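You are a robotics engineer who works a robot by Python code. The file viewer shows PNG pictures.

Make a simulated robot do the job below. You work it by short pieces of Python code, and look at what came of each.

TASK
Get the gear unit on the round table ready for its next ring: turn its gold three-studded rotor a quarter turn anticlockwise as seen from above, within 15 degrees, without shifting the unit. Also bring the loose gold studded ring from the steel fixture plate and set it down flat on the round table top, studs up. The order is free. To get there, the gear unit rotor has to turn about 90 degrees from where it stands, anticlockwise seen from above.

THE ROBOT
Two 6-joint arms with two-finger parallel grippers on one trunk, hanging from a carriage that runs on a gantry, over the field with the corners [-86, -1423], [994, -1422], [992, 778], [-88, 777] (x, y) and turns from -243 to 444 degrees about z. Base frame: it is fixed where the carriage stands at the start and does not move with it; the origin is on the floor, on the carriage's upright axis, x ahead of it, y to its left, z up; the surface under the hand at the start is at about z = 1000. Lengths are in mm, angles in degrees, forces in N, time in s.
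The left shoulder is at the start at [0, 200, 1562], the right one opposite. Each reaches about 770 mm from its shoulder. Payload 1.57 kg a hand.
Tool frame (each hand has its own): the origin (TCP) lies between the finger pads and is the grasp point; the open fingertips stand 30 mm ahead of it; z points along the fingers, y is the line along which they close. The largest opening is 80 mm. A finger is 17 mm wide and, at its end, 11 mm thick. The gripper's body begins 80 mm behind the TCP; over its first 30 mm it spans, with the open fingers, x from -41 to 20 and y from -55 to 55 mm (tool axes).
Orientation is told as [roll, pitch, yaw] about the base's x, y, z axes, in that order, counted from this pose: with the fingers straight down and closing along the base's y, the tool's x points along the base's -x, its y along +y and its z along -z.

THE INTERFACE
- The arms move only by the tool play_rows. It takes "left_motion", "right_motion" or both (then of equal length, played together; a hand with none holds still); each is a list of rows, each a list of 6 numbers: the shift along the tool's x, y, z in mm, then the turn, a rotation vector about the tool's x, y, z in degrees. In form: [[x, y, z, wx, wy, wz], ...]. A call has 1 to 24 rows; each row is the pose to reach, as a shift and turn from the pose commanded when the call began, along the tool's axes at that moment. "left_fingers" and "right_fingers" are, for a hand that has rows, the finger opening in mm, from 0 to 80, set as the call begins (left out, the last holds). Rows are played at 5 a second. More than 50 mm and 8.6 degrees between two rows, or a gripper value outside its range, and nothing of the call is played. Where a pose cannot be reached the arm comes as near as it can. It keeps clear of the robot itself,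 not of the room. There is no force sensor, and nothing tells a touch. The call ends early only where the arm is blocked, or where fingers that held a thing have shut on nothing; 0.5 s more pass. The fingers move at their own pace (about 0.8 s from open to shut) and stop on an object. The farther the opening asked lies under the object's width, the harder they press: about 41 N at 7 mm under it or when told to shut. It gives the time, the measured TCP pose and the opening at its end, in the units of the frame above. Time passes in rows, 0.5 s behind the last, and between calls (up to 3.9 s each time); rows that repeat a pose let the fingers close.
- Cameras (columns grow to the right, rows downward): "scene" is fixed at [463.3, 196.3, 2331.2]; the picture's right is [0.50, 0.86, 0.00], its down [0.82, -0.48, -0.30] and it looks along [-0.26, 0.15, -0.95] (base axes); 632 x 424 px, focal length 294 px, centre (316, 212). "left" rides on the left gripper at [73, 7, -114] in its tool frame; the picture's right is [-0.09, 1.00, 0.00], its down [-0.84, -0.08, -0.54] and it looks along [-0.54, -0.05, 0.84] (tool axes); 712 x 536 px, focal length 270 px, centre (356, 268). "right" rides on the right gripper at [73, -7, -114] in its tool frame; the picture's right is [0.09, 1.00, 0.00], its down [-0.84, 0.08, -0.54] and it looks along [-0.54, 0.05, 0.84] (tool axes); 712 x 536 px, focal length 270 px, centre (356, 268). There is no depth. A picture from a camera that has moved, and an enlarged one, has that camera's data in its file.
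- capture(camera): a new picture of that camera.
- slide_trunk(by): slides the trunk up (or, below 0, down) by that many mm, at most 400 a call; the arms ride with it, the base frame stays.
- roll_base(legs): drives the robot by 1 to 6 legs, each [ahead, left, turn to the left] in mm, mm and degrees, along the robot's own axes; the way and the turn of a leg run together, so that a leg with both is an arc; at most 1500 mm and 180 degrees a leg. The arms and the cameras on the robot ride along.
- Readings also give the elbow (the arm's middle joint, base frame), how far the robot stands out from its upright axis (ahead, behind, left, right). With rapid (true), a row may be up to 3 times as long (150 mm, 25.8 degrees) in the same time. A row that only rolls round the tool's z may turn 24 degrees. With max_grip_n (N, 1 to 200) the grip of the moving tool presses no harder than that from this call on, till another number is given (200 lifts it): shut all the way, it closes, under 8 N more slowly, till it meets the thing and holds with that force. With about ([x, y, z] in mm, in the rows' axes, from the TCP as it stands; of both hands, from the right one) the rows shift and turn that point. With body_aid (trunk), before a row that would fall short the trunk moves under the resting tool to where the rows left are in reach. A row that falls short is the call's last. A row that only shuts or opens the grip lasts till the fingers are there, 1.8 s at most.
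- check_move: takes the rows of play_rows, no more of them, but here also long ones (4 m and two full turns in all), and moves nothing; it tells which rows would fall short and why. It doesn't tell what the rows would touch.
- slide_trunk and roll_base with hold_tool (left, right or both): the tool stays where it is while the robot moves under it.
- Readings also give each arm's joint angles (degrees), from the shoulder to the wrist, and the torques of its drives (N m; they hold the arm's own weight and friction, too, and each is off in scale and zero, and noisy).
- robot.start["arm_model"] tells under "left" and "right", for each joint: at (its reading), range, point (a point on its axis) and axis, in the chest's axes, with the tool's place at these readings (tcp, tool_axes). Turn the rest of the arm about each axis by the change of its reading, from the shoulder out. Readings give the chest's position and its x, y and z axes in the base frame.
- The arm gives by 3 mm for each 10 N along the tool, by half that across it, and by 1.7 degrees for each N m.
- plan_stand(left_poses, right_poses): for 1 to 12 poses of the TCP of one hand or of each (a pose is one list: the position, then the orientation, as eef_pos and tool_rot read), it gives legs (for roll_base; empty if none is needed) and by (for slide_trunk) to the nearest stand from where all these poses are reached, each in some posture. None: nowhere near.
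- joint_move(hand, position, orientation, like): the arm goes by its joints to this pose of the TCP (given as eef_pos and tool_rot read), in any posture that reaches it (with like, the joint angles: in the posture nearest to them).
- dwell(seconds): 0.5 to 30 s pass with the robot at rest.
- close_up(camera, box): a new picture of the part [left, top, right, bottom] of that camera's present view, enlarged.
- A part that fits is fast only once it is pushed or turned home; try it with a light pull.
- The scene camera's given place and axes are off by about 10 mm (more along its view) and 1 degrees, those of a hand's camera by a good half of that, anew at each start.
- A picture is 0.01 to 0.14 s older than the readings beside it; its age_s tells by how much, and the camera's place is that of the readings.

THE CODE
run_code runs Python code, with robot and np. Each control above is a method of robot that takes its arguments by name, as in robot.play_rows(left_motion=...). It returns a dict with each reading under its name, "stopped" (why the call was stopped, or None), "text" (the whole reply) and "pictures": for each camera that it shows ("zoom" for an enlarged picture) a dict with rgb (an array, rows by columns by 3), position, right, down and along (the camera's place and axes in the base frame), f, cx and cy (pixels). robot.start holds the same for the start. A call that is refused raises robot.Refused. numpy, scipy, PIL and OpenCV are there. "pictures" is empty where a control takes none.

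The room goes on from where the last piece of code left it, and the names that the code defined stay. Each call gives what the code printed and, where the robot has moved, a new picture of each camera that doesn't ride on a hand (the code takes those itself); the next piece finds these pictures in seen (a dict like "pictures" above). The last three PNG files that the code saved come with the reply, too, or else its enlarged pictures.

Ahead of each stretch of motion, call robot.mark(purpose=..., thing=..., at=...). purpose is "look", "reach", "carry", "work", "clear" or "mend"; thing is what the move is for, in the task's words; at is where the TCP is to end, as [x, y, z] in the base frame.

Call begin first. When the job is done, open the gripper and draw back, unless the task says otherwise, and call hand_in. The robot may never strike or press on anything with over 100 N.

Request:
begin()

```text
The code runs in /workdir/runs/start0.
t: 0.0
left_eef_pos: [519.6, 199.8, 1199.9]
left_tool_rot: [0.0, -57.3, 0.1]
left_finger_gap: 79.8
left_joint angles: [0.0, 12.4, 0.0, 97.4, 0.0, -52.5, 0.0]
left_joint torques: [-1.01, 8.56, -0.75, 5.24, 0.13, 0.84, 0.08]
left_elbow: [98.5, 201.5, 1273.1]
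right_eef_pos: [520.3, -199.0, 1201.9]
right_tool_rot: [0.0, -57.2, 0.0]
right_finger_gap: 80.1
right_joint angles: [0.0, 12.4, 0.0, 97.6, 0.0, -52.8, 0.0]
right_joint torques: [-0.03, 8.6, 0.19, 5.17, 0.07, 0.91, -0.02]
right_elbow: [97.8, -199.9, 1276.0]
trunk travel left (down, up): [-562.0, 74.0]
robot x, y, heading: [0.1, -0.8, -0.1]
stands out: [549.0, 94.0, 263.0, 263.0]
chest position: [-0.1, 0.3, 1562.0]
chest axes: [[1.0, 0.0, 0.0], [0.0, 1.0, 0.0], [0.0, 0.0, 1.0]]
at 0 s; pictures: scene
```

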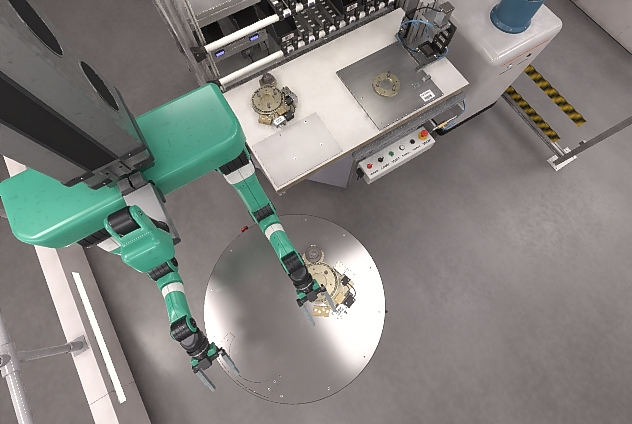

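```python
import json
s=robot.start
for k,v in s.items():
    if k not in('pictures','text'): print(k,v)
print(s['text'])
p=s['pictures']['scene']
print({k:v for k,v in p.items() if k!='rgb'})
from PIL import Image
def sv(pic,name):
    Image.fromarray(np.asarray(pic['rgb']).astype(np.uint8)).save(name)
z1=robot.close_up(camera='scene',box=[280,230,380,330]); sv(z1['pictures']['zoom'],'a.png')
z2=robot.close_up(camera='scene',box=[330,35,450,135]); sv(z2['pictures']['zoom'],'b.png')
l=robot.capture(camera='left'); sv(l['pictures']['left'],'c.png')
print(z1['text'])
```

```text
stopped None
t 0.0
left_eef_pos [519.6, 199.8, 1199.9]
left_tool_rot [0.0, -57.3, 0.1]
left_finger_gap 79.8
left_joint angles [0.0, 12.4, 0.0, 97.4, 0.0, -52.5, 0.0]
left_joint torques [-1.01, 8.56, -0.75, 5.24, 0.13, 0.84, 0.08]
left_elbow [98.5, 201.5, 1273.1]
right_eef_pos [520.3, -199.0, 1201.9]
right_tool_rot [0.0, -57.2, 0.0]
right_finger_gap 80.1
right_joint angles [0.0, 12.4, 0.0, 97.6, 0.0, -52.8, 0.0]
right_joint torques [-0.03, 8.6, 0.19, 5.17, 0.07, 0.91, -0.02]
right_elbow [97.8, -199.9, 1276.0]
trunk travel left (down, up) [-562.0, 74.0]
robot x, y, heading [0.1, -0.8, -0.1]
stands out [549.0, 94.0, 263.0, 263.0]
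chest position [-0.1, 0.3, 1562.0]
chest axes [[1.0, 0.0, 0.0], [0.0, 1.0, 0.0], [0.0, 0.0, 1.0]]
arm_model {'left': {'at': [0.0, 12.4, 0.0, 97.42, 0.0, -52.52, -0.01], 'range': [[-107.0, 107.0], [-66.0, 124.0], [0.0, 0.0], [2.0, 147.0], [-164.0, 164.0], [-55.0, 115.0], [-172.0, 172.0]], 'point': [[0.0, 199.6, 95.2], [0.0, 199.6, 0.0], [19.5, 199.6, -88.7], [97.7, 199.6, -288.6], [179.8, 199.6, -294.6], [330.2, 199.6, -240.4], [389.1, 199.6, -278.2]], 'axis': [[0.0, 0.0, 1.0], [0.0001, -1.0, 0.0], [0.0, 0.0, 0.0], [0.0001, -1.0, 0.0], [-0.9408, 0.0, -0.339], [0.0, -1.0, 0.0], [-0.8414, 0.0, 0.5404]], 'slides': [False, False, False, False, False, False, False], 'tcp': [519.5, 199.6, -362.0], 'tool_axes': [[-0.5404, 0.0001, -0.8414], [0.0, 1.0, 0.0001], [0.8414, 0.0, -0.5404]]}, 'right': {'at': [0.0, 12.42, 0.0, 97.63, -0.02, -52.75, 0.02], 'range': [[-107.0, 107.0], [-66.0, 124.0], [0.0, 0.0], [2.0, 147.0], [-164.0, 164.0], [-55.0, 115.0], [-172.0, 172.0]], 'point': [[0.0, -199.6, 95.2], [0.0, -199.6, 0.0], [19.5, -199.6, -88.7], [97.8, -199.6, -288.6], [179.9, -199.6, -294.2], [330.1, -199.6, -239.4], [389.0, -199.6, -277.2]], 'axis': [[0.0, 0.0, -1.0], [0.0, -1.0, 0.0], [0.0, 0.0, 0.0], [0.0, -1.0, 0.0], [0.9394, 0.0, 0.3428], [-0.0001, -1.0, 0.0003], [0.8415, -0.0002, -0.5403]], 'slides': [False, False, False, False, False, False, False], 'tcp': [519.4, -199.6, -361.0], 'tool_axes': [[-0.5403, 0.0002, -0.8415], [0.0003, 1.0, 0.0], [0.8415, -0.0002, -0.5403]]}}
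t: 0.0
left_eef_pos: [519.6, 199.8, 1199.9]
left_tool_rot: [0.0, -57.3, 0.1]
left_finger_gap: 79.8
left_joint angles: [0.0, 12.4, 0.0, 97.4, 0.0, -52.5, 0.0]
left_joint torques: [-1.01, 8.56, -0.75, 5.24, 0.13, 0.84, 0.08]
left_elbow: [98.5, 201.5, 1273.1]
right_eef_pos: [520.3, -199.0, 1201.9]
right_tool_rot: [0.0, -57.2, 0.0]
right_finger_gap: 80.1
right_joint angles: [0.0, 12.4, 0.0, 97.6, 0.0, -52.8, 0.0]
right_joint torques: [-0.03, 8.6, 0.19, 5.17, 0.07, 0.91, -0.02]
right_elbow: [97.8, -199.9, 1276.0]
trunk travel left (down, up): [-562.0, 74.0]
robot x, y, heading: [0.1, -0.8, -0.1]
stands out: [549.0, 94.0, 263.0, 263.0]
chest position: [-0.1, 0.3, 1562.0]
chest axes: [[1.0, 0.0, 0.0], [0.0, 1.0, 0.0], [0.0, 0.0, 1.0]]
{'position': array([ 463.3,  196.3, 2331.2]), 'right': array([0.5025, 0.8646, 0.    ]), 'down': array([ 0.8248, -0.4794, -0.2999]), 'along': array([-0.2593,  0.1507, -0.954 ]), 'f': 294.3, 'cx': 316.0, 'cy': 212.0, 'age_s': 0.074}
4.24 times; it has an f, cx and cy of its own
at 0 s; pictures: a.png, b.png, c.png
```

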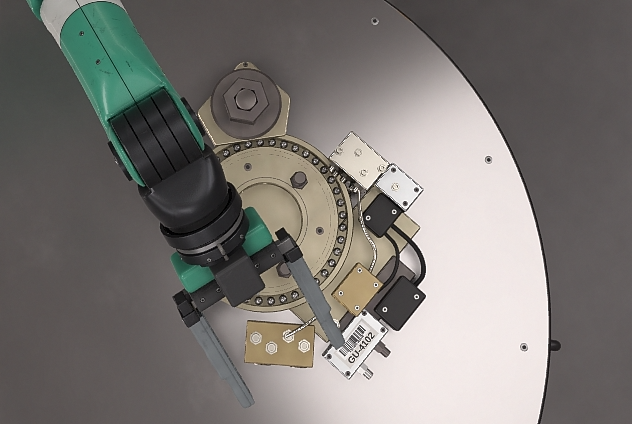

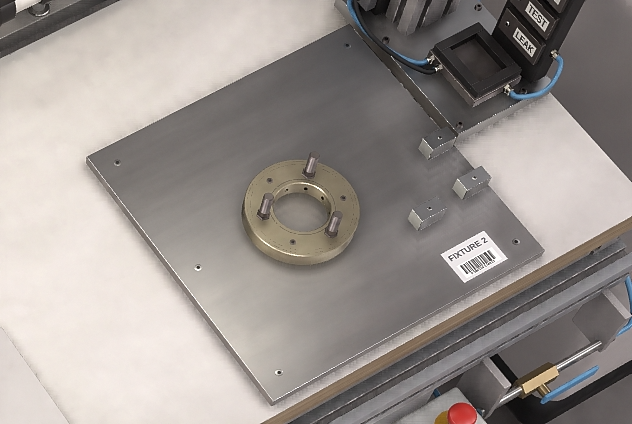

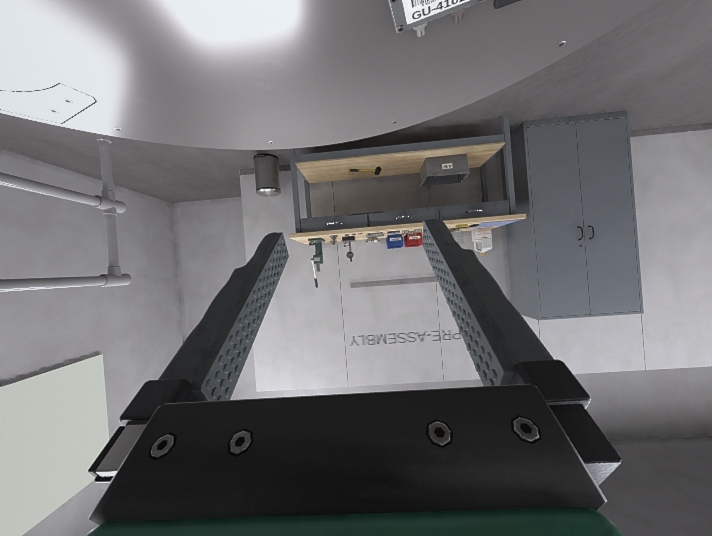

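```python
def ray(p,u,v):
    d=np.array(p['along'])+np.array(p['right'])*(u-p['cx'])/p['f']+np.array(p['down'])*(v-p['cy'])/p['f']
    return np.array(p['position'],float),d/np.linalg.norm(d)
def atz(p,u,v,z):
    o,d=ray(p,u,v); return o+d*(z-o[2])/d[2]
def proj(p,X):
    d=np.array(X,float)-np.array(p['position'])
    a=d@np.array(p['along'])
    return np.array([p['cx']+p['f']*(d@np.array(p['right']))/a,p['cy']+p['f']*(d@np.array(p['down']))/a])
S=s['pictures']['scene']
Z1=z1['pictures']['zoom'];Z2=z2['pictures']['zoom']
for n,(u,v) in dict(tl=(204,310),tr=(385,305),tt=(295,214),tb=(295,404),red=(244,229)).items(): print(n,atz(S,u,v,1000))
print('ring',[atz(Z2,302,205,z) for z in (800,900,1000)])
print('rotor',atz(Z1,270,220,1040))
r=robot.capture(camera='right'); sv(r['pictures']['right'],'a.png')
z3=robot.close_up(camera='scene',box=[190,200,400,410]); sv(z3['pictures']['zoom'],'b.png')
z4=robot.close_up(camera='scene',box=[200,0,500,200]); sv(z4['pictures']['zoom'],'c.png')
L0=l['pictures']['left'];R0=r['pictures']['right']
print({k:v for k,v in L0.items() if k!='rgb'})
```

```text
tl [ 241.13493338 -230.61375971 1000.        ]
tr [ 614.54131538  452.59277532 1000.        ]
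tt [  60.12522314  315.69652132 1000.        ]
tb [ 744.6031534   -62.78630936 1000.        ]
red [   4.74142626   74.989967   1000.        ]
ring [array([-465.48576433, 1253.22656385,  800.        ]), array([-404.82838682, 1184.20053434,  900.        ]), array([-344.17100932, 1115.17450483, 1000.        ])]
rotor [ 390.19123667  254.42025969 1040.        ]
{'position': array([ 383.8,  206.8, 1200.6]), 'right': array([0.0486, 0.9958, 0.0765]), 'down': array([-0.0028, -0.0764,  0.9971]), 'along': array([ 9.989e-01, -4.870e-02, -9.000e-04]), 'f': 270.3, 'cx': 356.0, 'cy': 268.0, 'age_s': 0.078}
at 0 s; pictures: a.png, b.png, c.png
```

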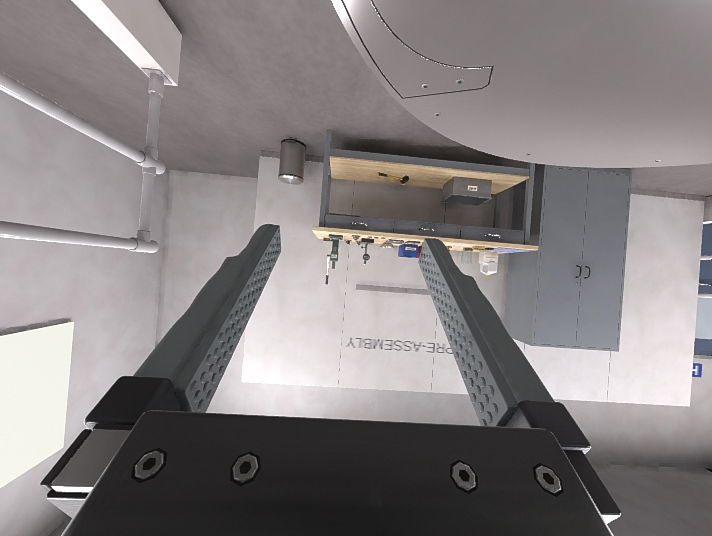

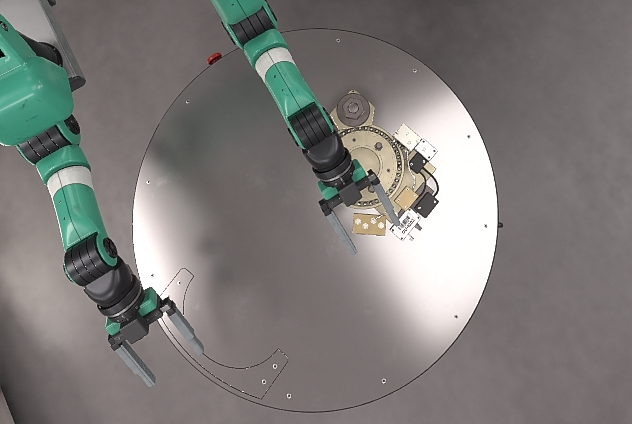

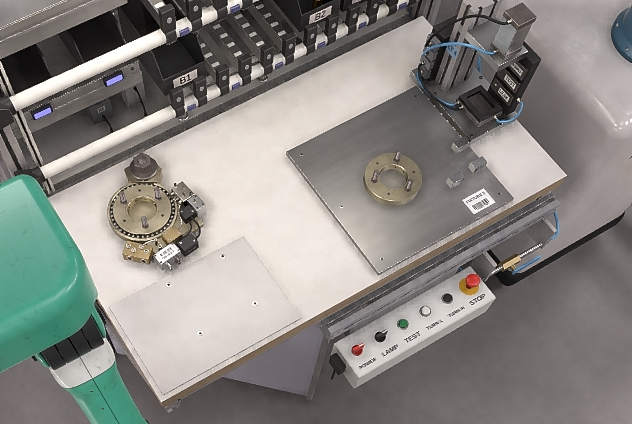

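```python
z5=robot.close_up(camera='scene',box=[225,65,325,132]); sv(z5['pictures']['zoom'],'a.png')
z6=robot.close_up(camera='scene',box=[350,60,425,110]); sv(z6['pictures']['zoom'],'b.png')
z7=robot.close_up(camera='scene',box=[280,250,370,310]); sv(z7['pictures']['zoom'],'c.png')
Z3=z3['pictures']['zoom'];Z4=z4['pictures']['zoom'];Z5=z5['pictures']['zoom'];Z6=z6['pictures']['zoom'];Z7=z7['pictures']['zoom']
def tri(obs):
    A=np.zeros((3,3));b=np.zeros(3);rs=[]
    for p,u,v in obs:
        o,d=ray(p,u,v);M=np.eye(3)-np.outer(d,d);A+=M;b+=M@o;rs.append((o,M))
    X=np.linalg.solve(A,b)
    return X,[float(np.linalg.norm(M@(X-o))) for o,M in rs]
print(tri([(Z3,456,316),(L0,562,43)]))
print(tri([(Z3,384,381),(L0,394,122)]))
print(tri([(Z3,289,396),(L0,270,142)]))
print(tri([(Z3,289,396),(L0,118,129)]))
print(tri([(Z3,384,381),(L0,270,142)]))
print(tri([(Z3,456,316),(L0,394,122)]))
print(tri([(Z3,486,226),(L0,562,43)]))
print(tri([(Z3,289,396),(R0,437,114)]))
print(tri([(Z3,384,381),(R0,528,154)]))
print(tri([(Z3,456,316),(R0,658,160)]))
```

```text
(array([ 679.99251916,  326.22113061, 1026.58485507]), [81.7220014027372, 81.72200140273712])
(array([ 738.27548197,  167.1421315 , 1034.70562494]), [86.50855864100801, 86.508558641008])
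(array([ 705.30389684,    4.82915823, 1045.24321416]), [90.97230104333744, 90.9723010433375])
(array([ 696.14731909,  -89.47062896, 1009.21220146]), [5.2851780940004325, 5.285178094000412])
(array([ 762.93573529,   79.93217947, 1011.95163   ]), [0.14485671655048293, 0.14485671655040688])
(array([ 736.73763581,  259.04629401, 1015.14496084]), [5.7503215048535035, 5.750321504853494])
(array([ 629.98648976,  403.80939067, 1013.56692039]), [10.880570627377768, 10.880570627377852])
(array([ 696.54228724, -101.21078146, 1010.64119509]), [8.708532053399411, 8.70853205339956])
(array([ 772.45168959,   69.64728609, 1007.55138885]), [12.846168726219805, 12.846168726219778])
(array([ 750.54032712,  256.12283275, 1005.86602747]), [15.347926886597481, 15.347926886597508])
at 0 s; pictures: a.png, b.png, c.png
```

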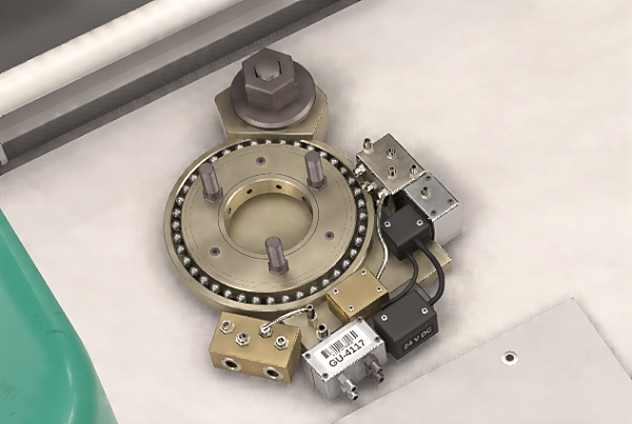

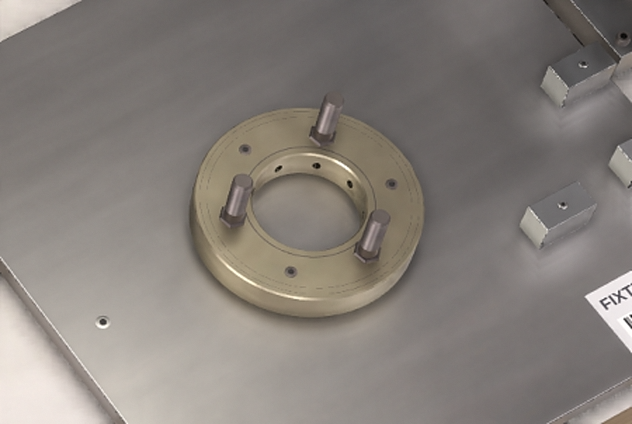

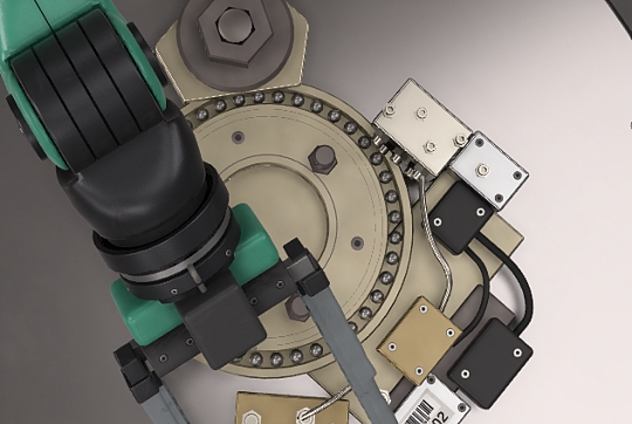

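```python
from scipy.spatial.transform import Rotation as Rot
from scipy.optimize import least_squares
import cv2
R0m=np.array([[-1,0,0],[0,1,0],[0,0,-1.]])
def Rm(rpy): return Rot.from_euler('xyz',rpy,degrees=True).as_matrix()@R0m
def rpy(R): return Rot.from_matrix(R@R0m.T).as_euler('xyz',degrees=True)
print(Rm(s['left_tool_rot']).T)
def big(p,box,name,k=3):
    im=Image.fromarray(np.asarray(p['rgb']).astype(np.uint8)).crop(box); im=im.resize((im.width*k,im.height*k),Image.BICUBIC); im.save(name)
# fingertip check in scene camera
za=robot.close_up(camera='scene',box=[270,270,375,340])['pictures']['zoom']
zb=robot.close_up(camera='scene',box=[165,330,270,400])['pictures']['zoom']
def draw(p,pts,name,k=2,box=None):
    im=np.asarray(p['rgb']).astype(np.uint8)
    im=cv2.resize(im,None,fx=k,fy=k,interpolation=cv2.INTER_CUBIC)
    for X in pts:
        u,v=proj(p,X); cv2.circle(im,(int(round(u*k)),int(round(v*k))),1,(255,0,0),-1)
    if box: im=im[box[1]*k:box[3]*k,box[0]*k:box[2]*k]
    Image.fromarray(im).save(name)
def tips(st,h):
    R=Rm(st[h+'_tool_rot']);P=np.array(st[h+'_eef_pos']);g=st[h+'_finger_gap']/2
    return [P+R@np.array([x,sg*y,30]) for x in(-8.5,8.5) for sg in(-1,1) for y in (g,g+11)]
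draw(za,tips(s,'left'),'a.png');draw(zb,tips(s,'right'),'b.png')
zl=robot.close_up(camera='left',box=[226,170,486,366])['pictures']['zoom']
draw(zl,tips(s,'left'),'c.png')
```

```text
[[-5.40239498e-01 -9.42896756e-04 -8.41510782e-01]
 [-1.74532837e-03  9.99998477e-01 -1.08420217e-19]
 [ 8.41509500e-01  1.46871264e-03 -5.40240320e-01]]
at 0 s; pictures: a.png, b.png, c.png
```

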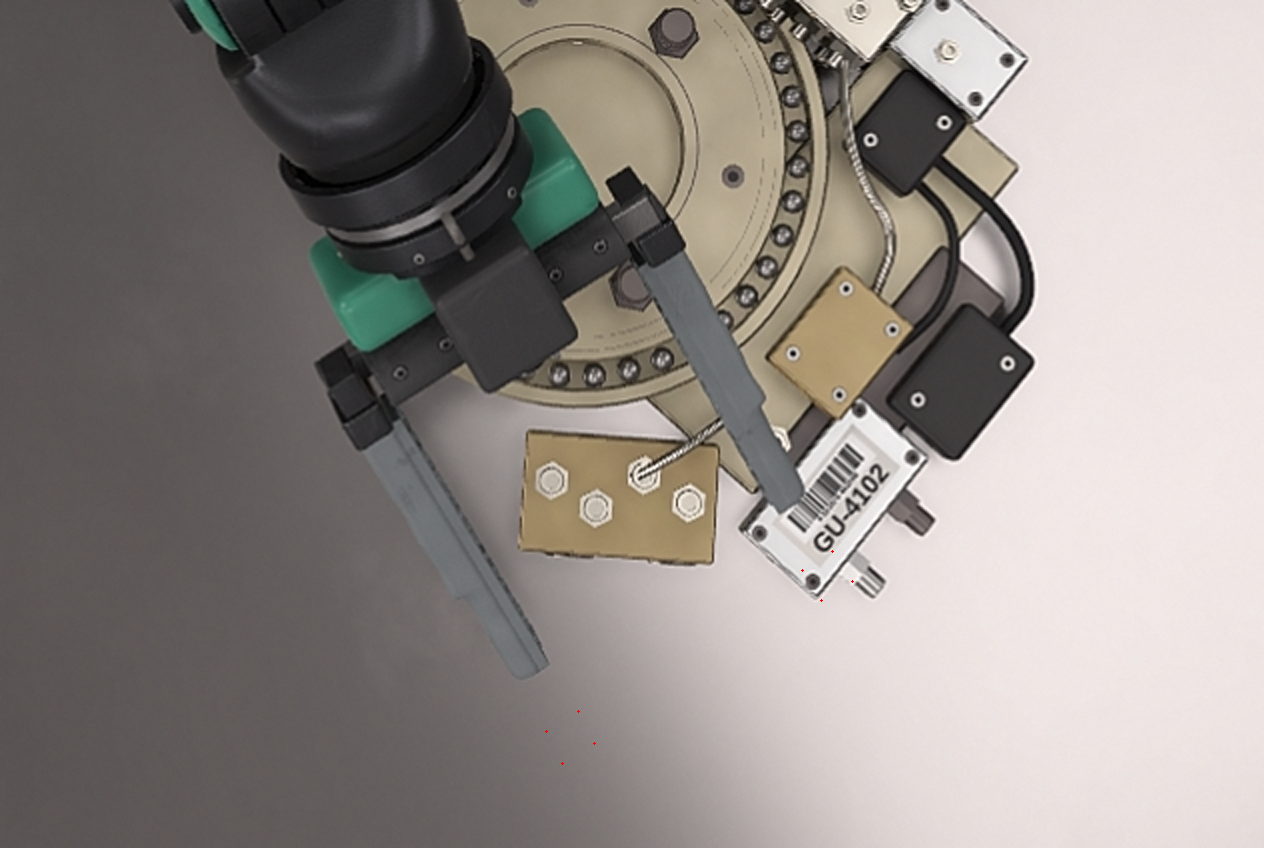

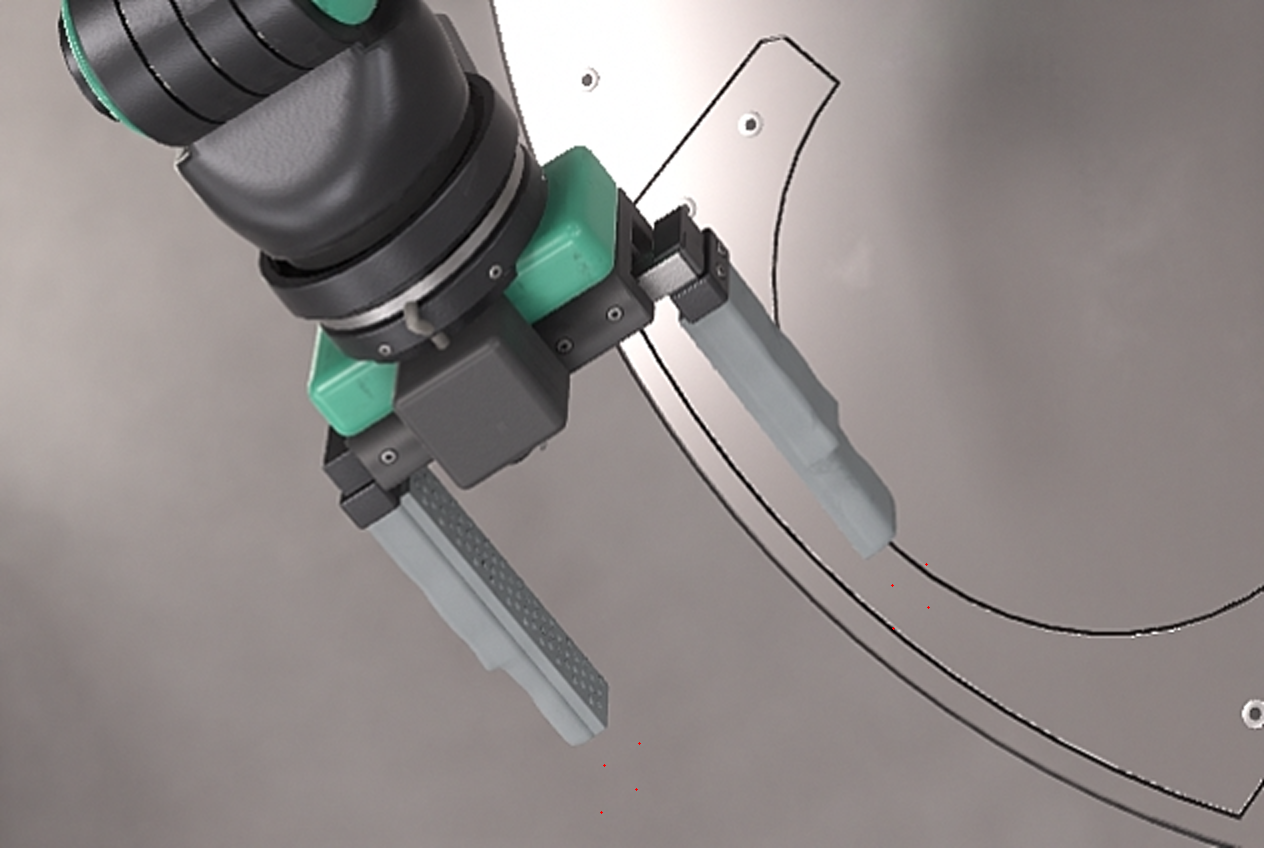

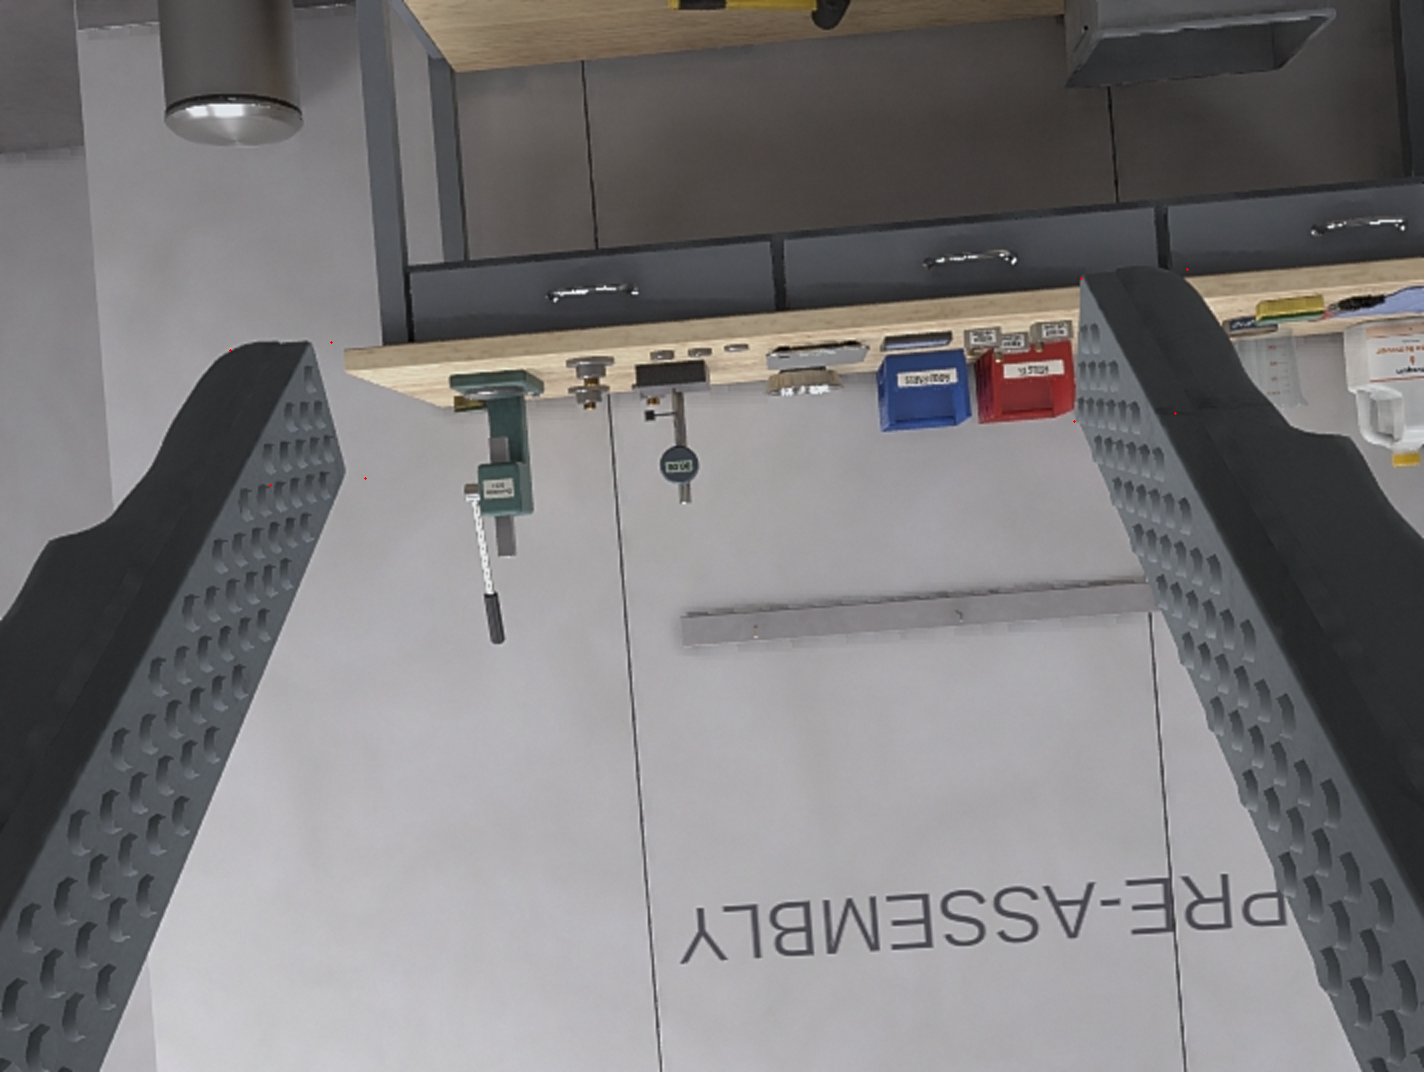

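```python
def cu(cam,u,v,k=6):
    W,H=(632,424) if cam=='scene' else (712,536)
    w,h=W/k,H/k
    l=min(max(u-w/2,0),W-w);t=min(max(v-h/2,0),H-h)
    return robot.close_up(camera=cam,box=[int(l),int(t),int(l+w),int(t+h)])['pictures']['zoom']
def conv(p,u,v,q):
    o,d=ray(p,u,v); return proj(q,o+d*1000)
def sheet(items,name,half=30,k=4,cols=5):
    # items: (pic,u,v)
    tiles=[]
    for i,(p,u,v) in enumerate(items):
        im=np.asarray(p['rgb']).astype(np.uint8)
        M=np.array([[k,0,half*k-(u-.5)*k-.5],[0,k,half*k-(v-.5)*k-.5]],float)
        t=cv2.warpAffine(im,M,(2*half*k,2*half*k),flags=cv2.INTER_CUBIC)
        cv2.drawMarker(t,(half*k,half*k),(255,0,0),cv2.MARKER_CROSS,9,1)
        cv2.putText(t,str(i),(3,15),0,.5,(0,0,255),1);cv2.rectangle(t,(0,0),(2*half*k-1,2*half*k-1),(0,0,0))
        tiles.append(t)
    while len(tiles)%cols: tiles.append(tiles[0]*0)
    Image.fromarray(np.vstack([np.hstack(tiles[i:i+cols]) for i in range(0,len(tiles),cols)])).save(name)
items=[];meta=[]
lst=[('s1','scene',Z3,289,396),('s2','scene',Z3,384,381),('s3','scene',Z3,456,316),('s4','scene',Z3,486,226),('p1','scene',Z3,264,381),('p2','scene',Z3,275,366),
('s1','left',L0,118,129),('s2','left',L0,270,142),('s3','left',L0,394,122),('s4','left',L0,562,43),('p1','left',L0,54,112),('p2','left',L0,68,101),
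('s1','right',R0,437,114),('s2','right',R0,528,154),('s3','right',R0,658,160),('p1','right',R0,424,85),('p2','right',R0,459,81)]
base={'scene':S,'left':L0,'right':R0}
for n,c,p,u,v in lst:
    ub,vb=conv(p,u,v,base[c]); z=cu(c,ub,vb); uz,vz=conv(p,u,v,z); items.append((z,uz,vz)); meta.append((n,c))
sheet(items,'a.png')
zr=robot.close_up(camera='right',box=[226,170,486,366])['pictures']['zoom']
draw(zr,tips(s,'right'),'b.png')
zg=cu('left',440,20,5); sv(zg,'c.png')
```

```text
at 0 s; pictures: a.png, b.png, c.png
```

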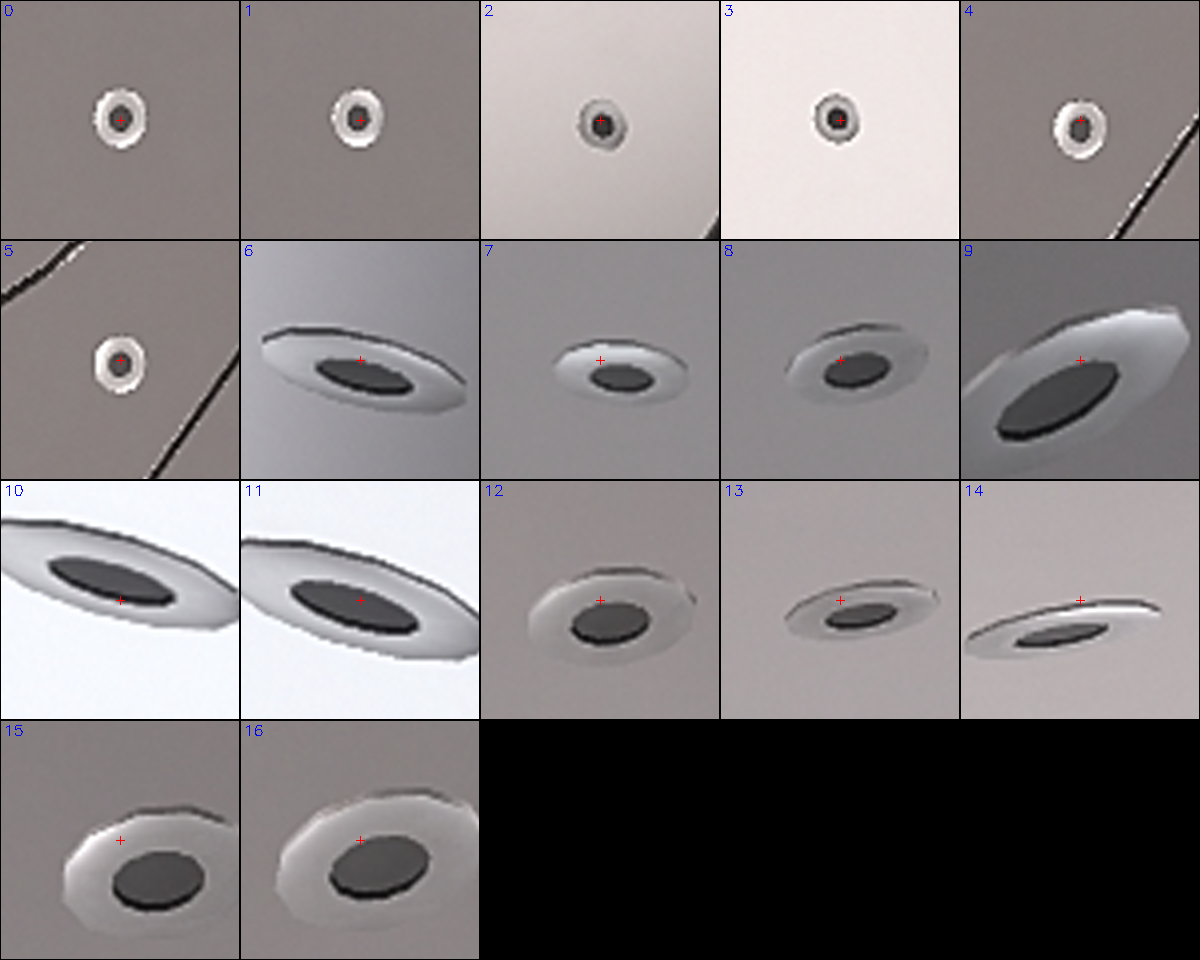

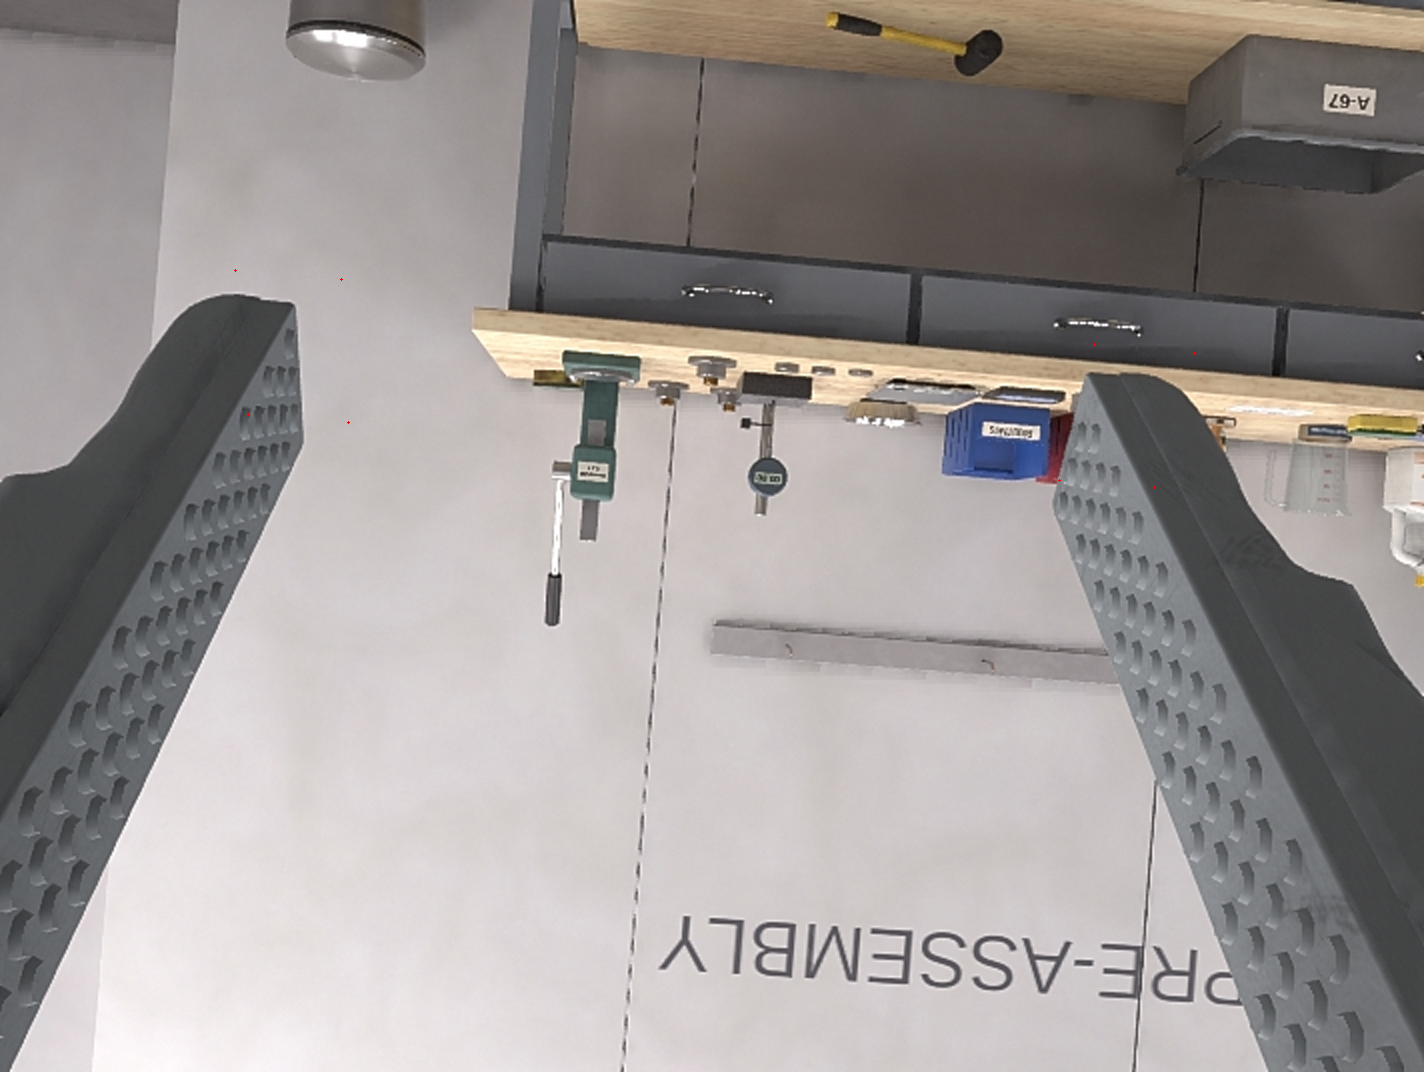

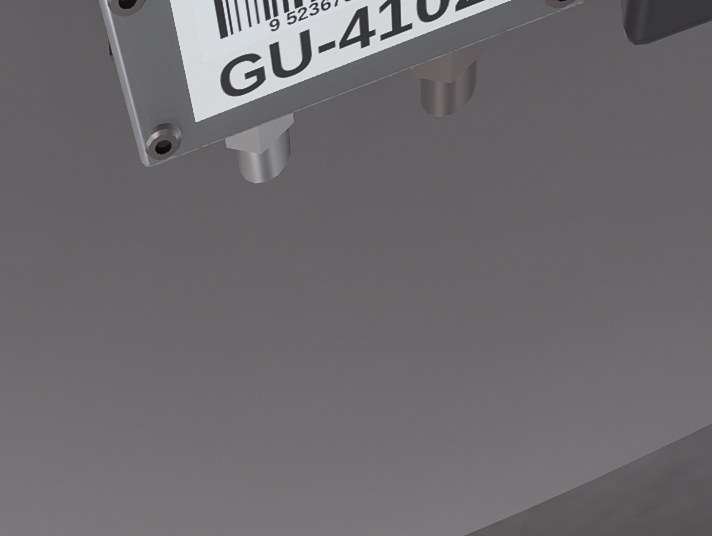

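```python
cent=[(120,118),(358,118),(603,125),(837,119),(1080,129),(120,364),(365,377),(622,378),(857,371),(1058,401),(112,582),(354,607),(611,623),(862,616),(1062,635),(158,881),(380,867)]
OBS=[] # (name, cam, pic, u, v, sigma in base px)
for i,((z,uz,vz),(n,c),(a,b)) in enumerate(zip(items,meta,cent)):
    OBS.append((n,c,z,uz+(a%240-120)/4,vz+(b%240-120)/4,0.15))
FIX={}
def tip(st,h,x,sg):
    R=Rm(st[h+'_tool_rot']);P=np.array(st[h+'_eef_pos']);g=st[h+'_finger_gap']/2
    return P+R@np.array([x,sg*g,30])
def addfix(n,X,c,p,u,v,sg=0.3): FIX[n]=X; OBS.append((n,c,p,u,v,sg))
addfix('Lmm',tip(s,'left',-8.5,-1),'scene',za,549/2,663/2)
addfix('Lmp',tip(s,'left',-8.5,1),'scene',za,779/2,512/2)
addfix('Rmm',tip(s,'right',-8.5,-1),'scene',zb,607/2,724/2)
addfix('Rpm',tip(s,'right',8.5,-1),'scene',zb,608/2,682/2)
addfix('Rmp',tip(s,'right',-8.5,1),'scene',zb,866/2,559/2)
for n,x,sg,u,v in [('Lpm',8.5,-1,308,342),('Lmm',-8.5,-1,345,472),('Lpp',8.5,1,1081,277),('Lmp',-8.5,1,1077,415)]: addfix(n,tip(s,'left',x,sg),'left',zl,u/2,v/2,0.8)
for n,x,sg,u,v in [('Rpm',8.5,-1,293,303),('Rmm',-8.5,-1,303,442),('Rpp',8.5,1,1087,374),('Rmp',-8.5,1,1053,506)]: addfix(n,tip(s,'right',x,sg),'right',zr,u/2,v/2,0.8)
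OBS+= [('gu1','scene',za,812/2,581/2,.15),('gu1','left',zg,163,147,.15),
 ('dial','left',zl,679/2,465/2,.2),('dial','right',zr,768/2,477/2,.2),('lev','left',zl,498/2,642/2,.2),('lev','right',zr,552/2,624/2,.2),
 ('bin','left',zl,233/2,122/2,.4),('bin','right',zr,355/2,55/2,.4)]
TABLE={'s1','s2','s3','s4'}
CAL={c:np.zeros(6) for c in('scene','left','right')}
def cal(p,c,x=None):
    x=CAL[c] if x is None else x
    B=np.array([p['right'],p['down'],p['along']]).T
    B2=B@Rot.from_rotvec(np.radians(x[3:])).as_matrix()
    q=dict(p);q['position']=np.array(p['position'])+B@x[:3];q['right'],q['down'],q['along']=B2.T
    return q
PTS={}
def BA(verbose=True,planes=None):
    names=sorted({o[0] for o in OBS if o[0] not in FIX})
    x0=[CAL[c] for c in CAL]
    for n in names:
        x0.append(PTS[n] if n in PTS else tri([(cal(o[2],o[1]),o[3],o[4]) for o in OBS if o[0]==n])[0])
    x0=np.concatenate(x0)
    def f(x):
        C={c:x[6*i:6*i+6] for i,c in enumerate(CAL)}
        P={n:x[18+3*i:21+3*i] for i,n in enumerate(names)};P.update(FIX)
        r=[]
        for n,c,p,u,v,sg in OBS:
            r+=list((proj(cal(p,c,C[c]),P[n])-[u,v])/(p['f']/280)/sg)
        r+=list(C['scene']/[8,8,15,.8,.8,.8])
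        for c in('left','right'): r+=list(C[c]/[4,4,6,.5,.5,.5])
        for pl in [TABLE]+(planes or []):
            zs=np.array([P[n][2] for n in pl]); r+=list((zs-zs.mean())/.3)
        return np.array(r)
    sol=least_squares(f,x0,x_scale='jac',loss='soft_l1',f_scale=2)
    sd=np.sqrt(np.diag(np.linalg.pinv(sol.jac.T@sol.jac)))
    for i,c in enumerate(CAL): CAL[c]=sol.x[6*i:6*i+6]; print(c,CAL[c].round(2),sd[6*i:6*i+6].round(2))
    for i,n in enumerate(names):
        PTS[n]=sol.x[18+3*i:21+3*i]
        if verbose: print(n,PTS[n].round(1),sd[18+3*i:21+3*i].round(1))
    rr=sol.fun[:2*len(OBS)].reshape(-1,2)
    print('rms',np.sqrt((rr**2).mean()),[(o[0],o[1],r.round(1).tolist()) for o,r in zip(OBS,rr) if abs(r).max()>2])
np.set_printoptions(suppress=True,linewidth=150)
BA()
```

```text
scene [ 1.15 -0.89  9.67 -1.39  0.93  0.83] [5.46 4.68 2.99 0.24 0.25 0.14]
left [ 1.22 -0.35  4.33 -0.11 -0.05  0.04] [0.52 0.62 0.75 0.2  0.15 0.09]
right [ 1.59 -2.61  7.46  0.33  0.41 -0.15] [0.48 0.63 0.74 0.21 0.14 0.06]
bin [3149.6 -776.4  351. ] [78.1 22.  28. ]
dial [2967.5   31.6 1074. ] [50.4  5.1  9.6]
gu1 [ 586.8  243.8 1030.3] [1.2 0.5 1. ]
lev [3042.4 -325.9 1363.9] [51.6  7.9  8.8]
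p1 [ 674.  -130.1  999.9] [1.2 0.4 1. ]
p2 [661.4 -98.4 999.9] [1.1 0.4 0.9]
s1 [ 720.9 -100.   999.9] [1.2 0.5 1.1]
s2 [795.5  72.5 999.8] [1.5 0.7 1.2]
s3 [773.8 259.2 999.7] [1.7 1.  1.2]
s4 [661.3 409.8 999.7] [1.4 1.6 1.1]
rms 0.48802190271625384 []
at 0 s; pictures: none, as the robot has not moved
```

```python
big(Z7,(130,60,450,400),'a.png',3)
big(Z5,(150,30,470,410),'b.png',3)
big(Z6,(170,70,450,330),'c.png',4)
```

```text
at 0 s; pictures: a.png, b.png, c.png
```

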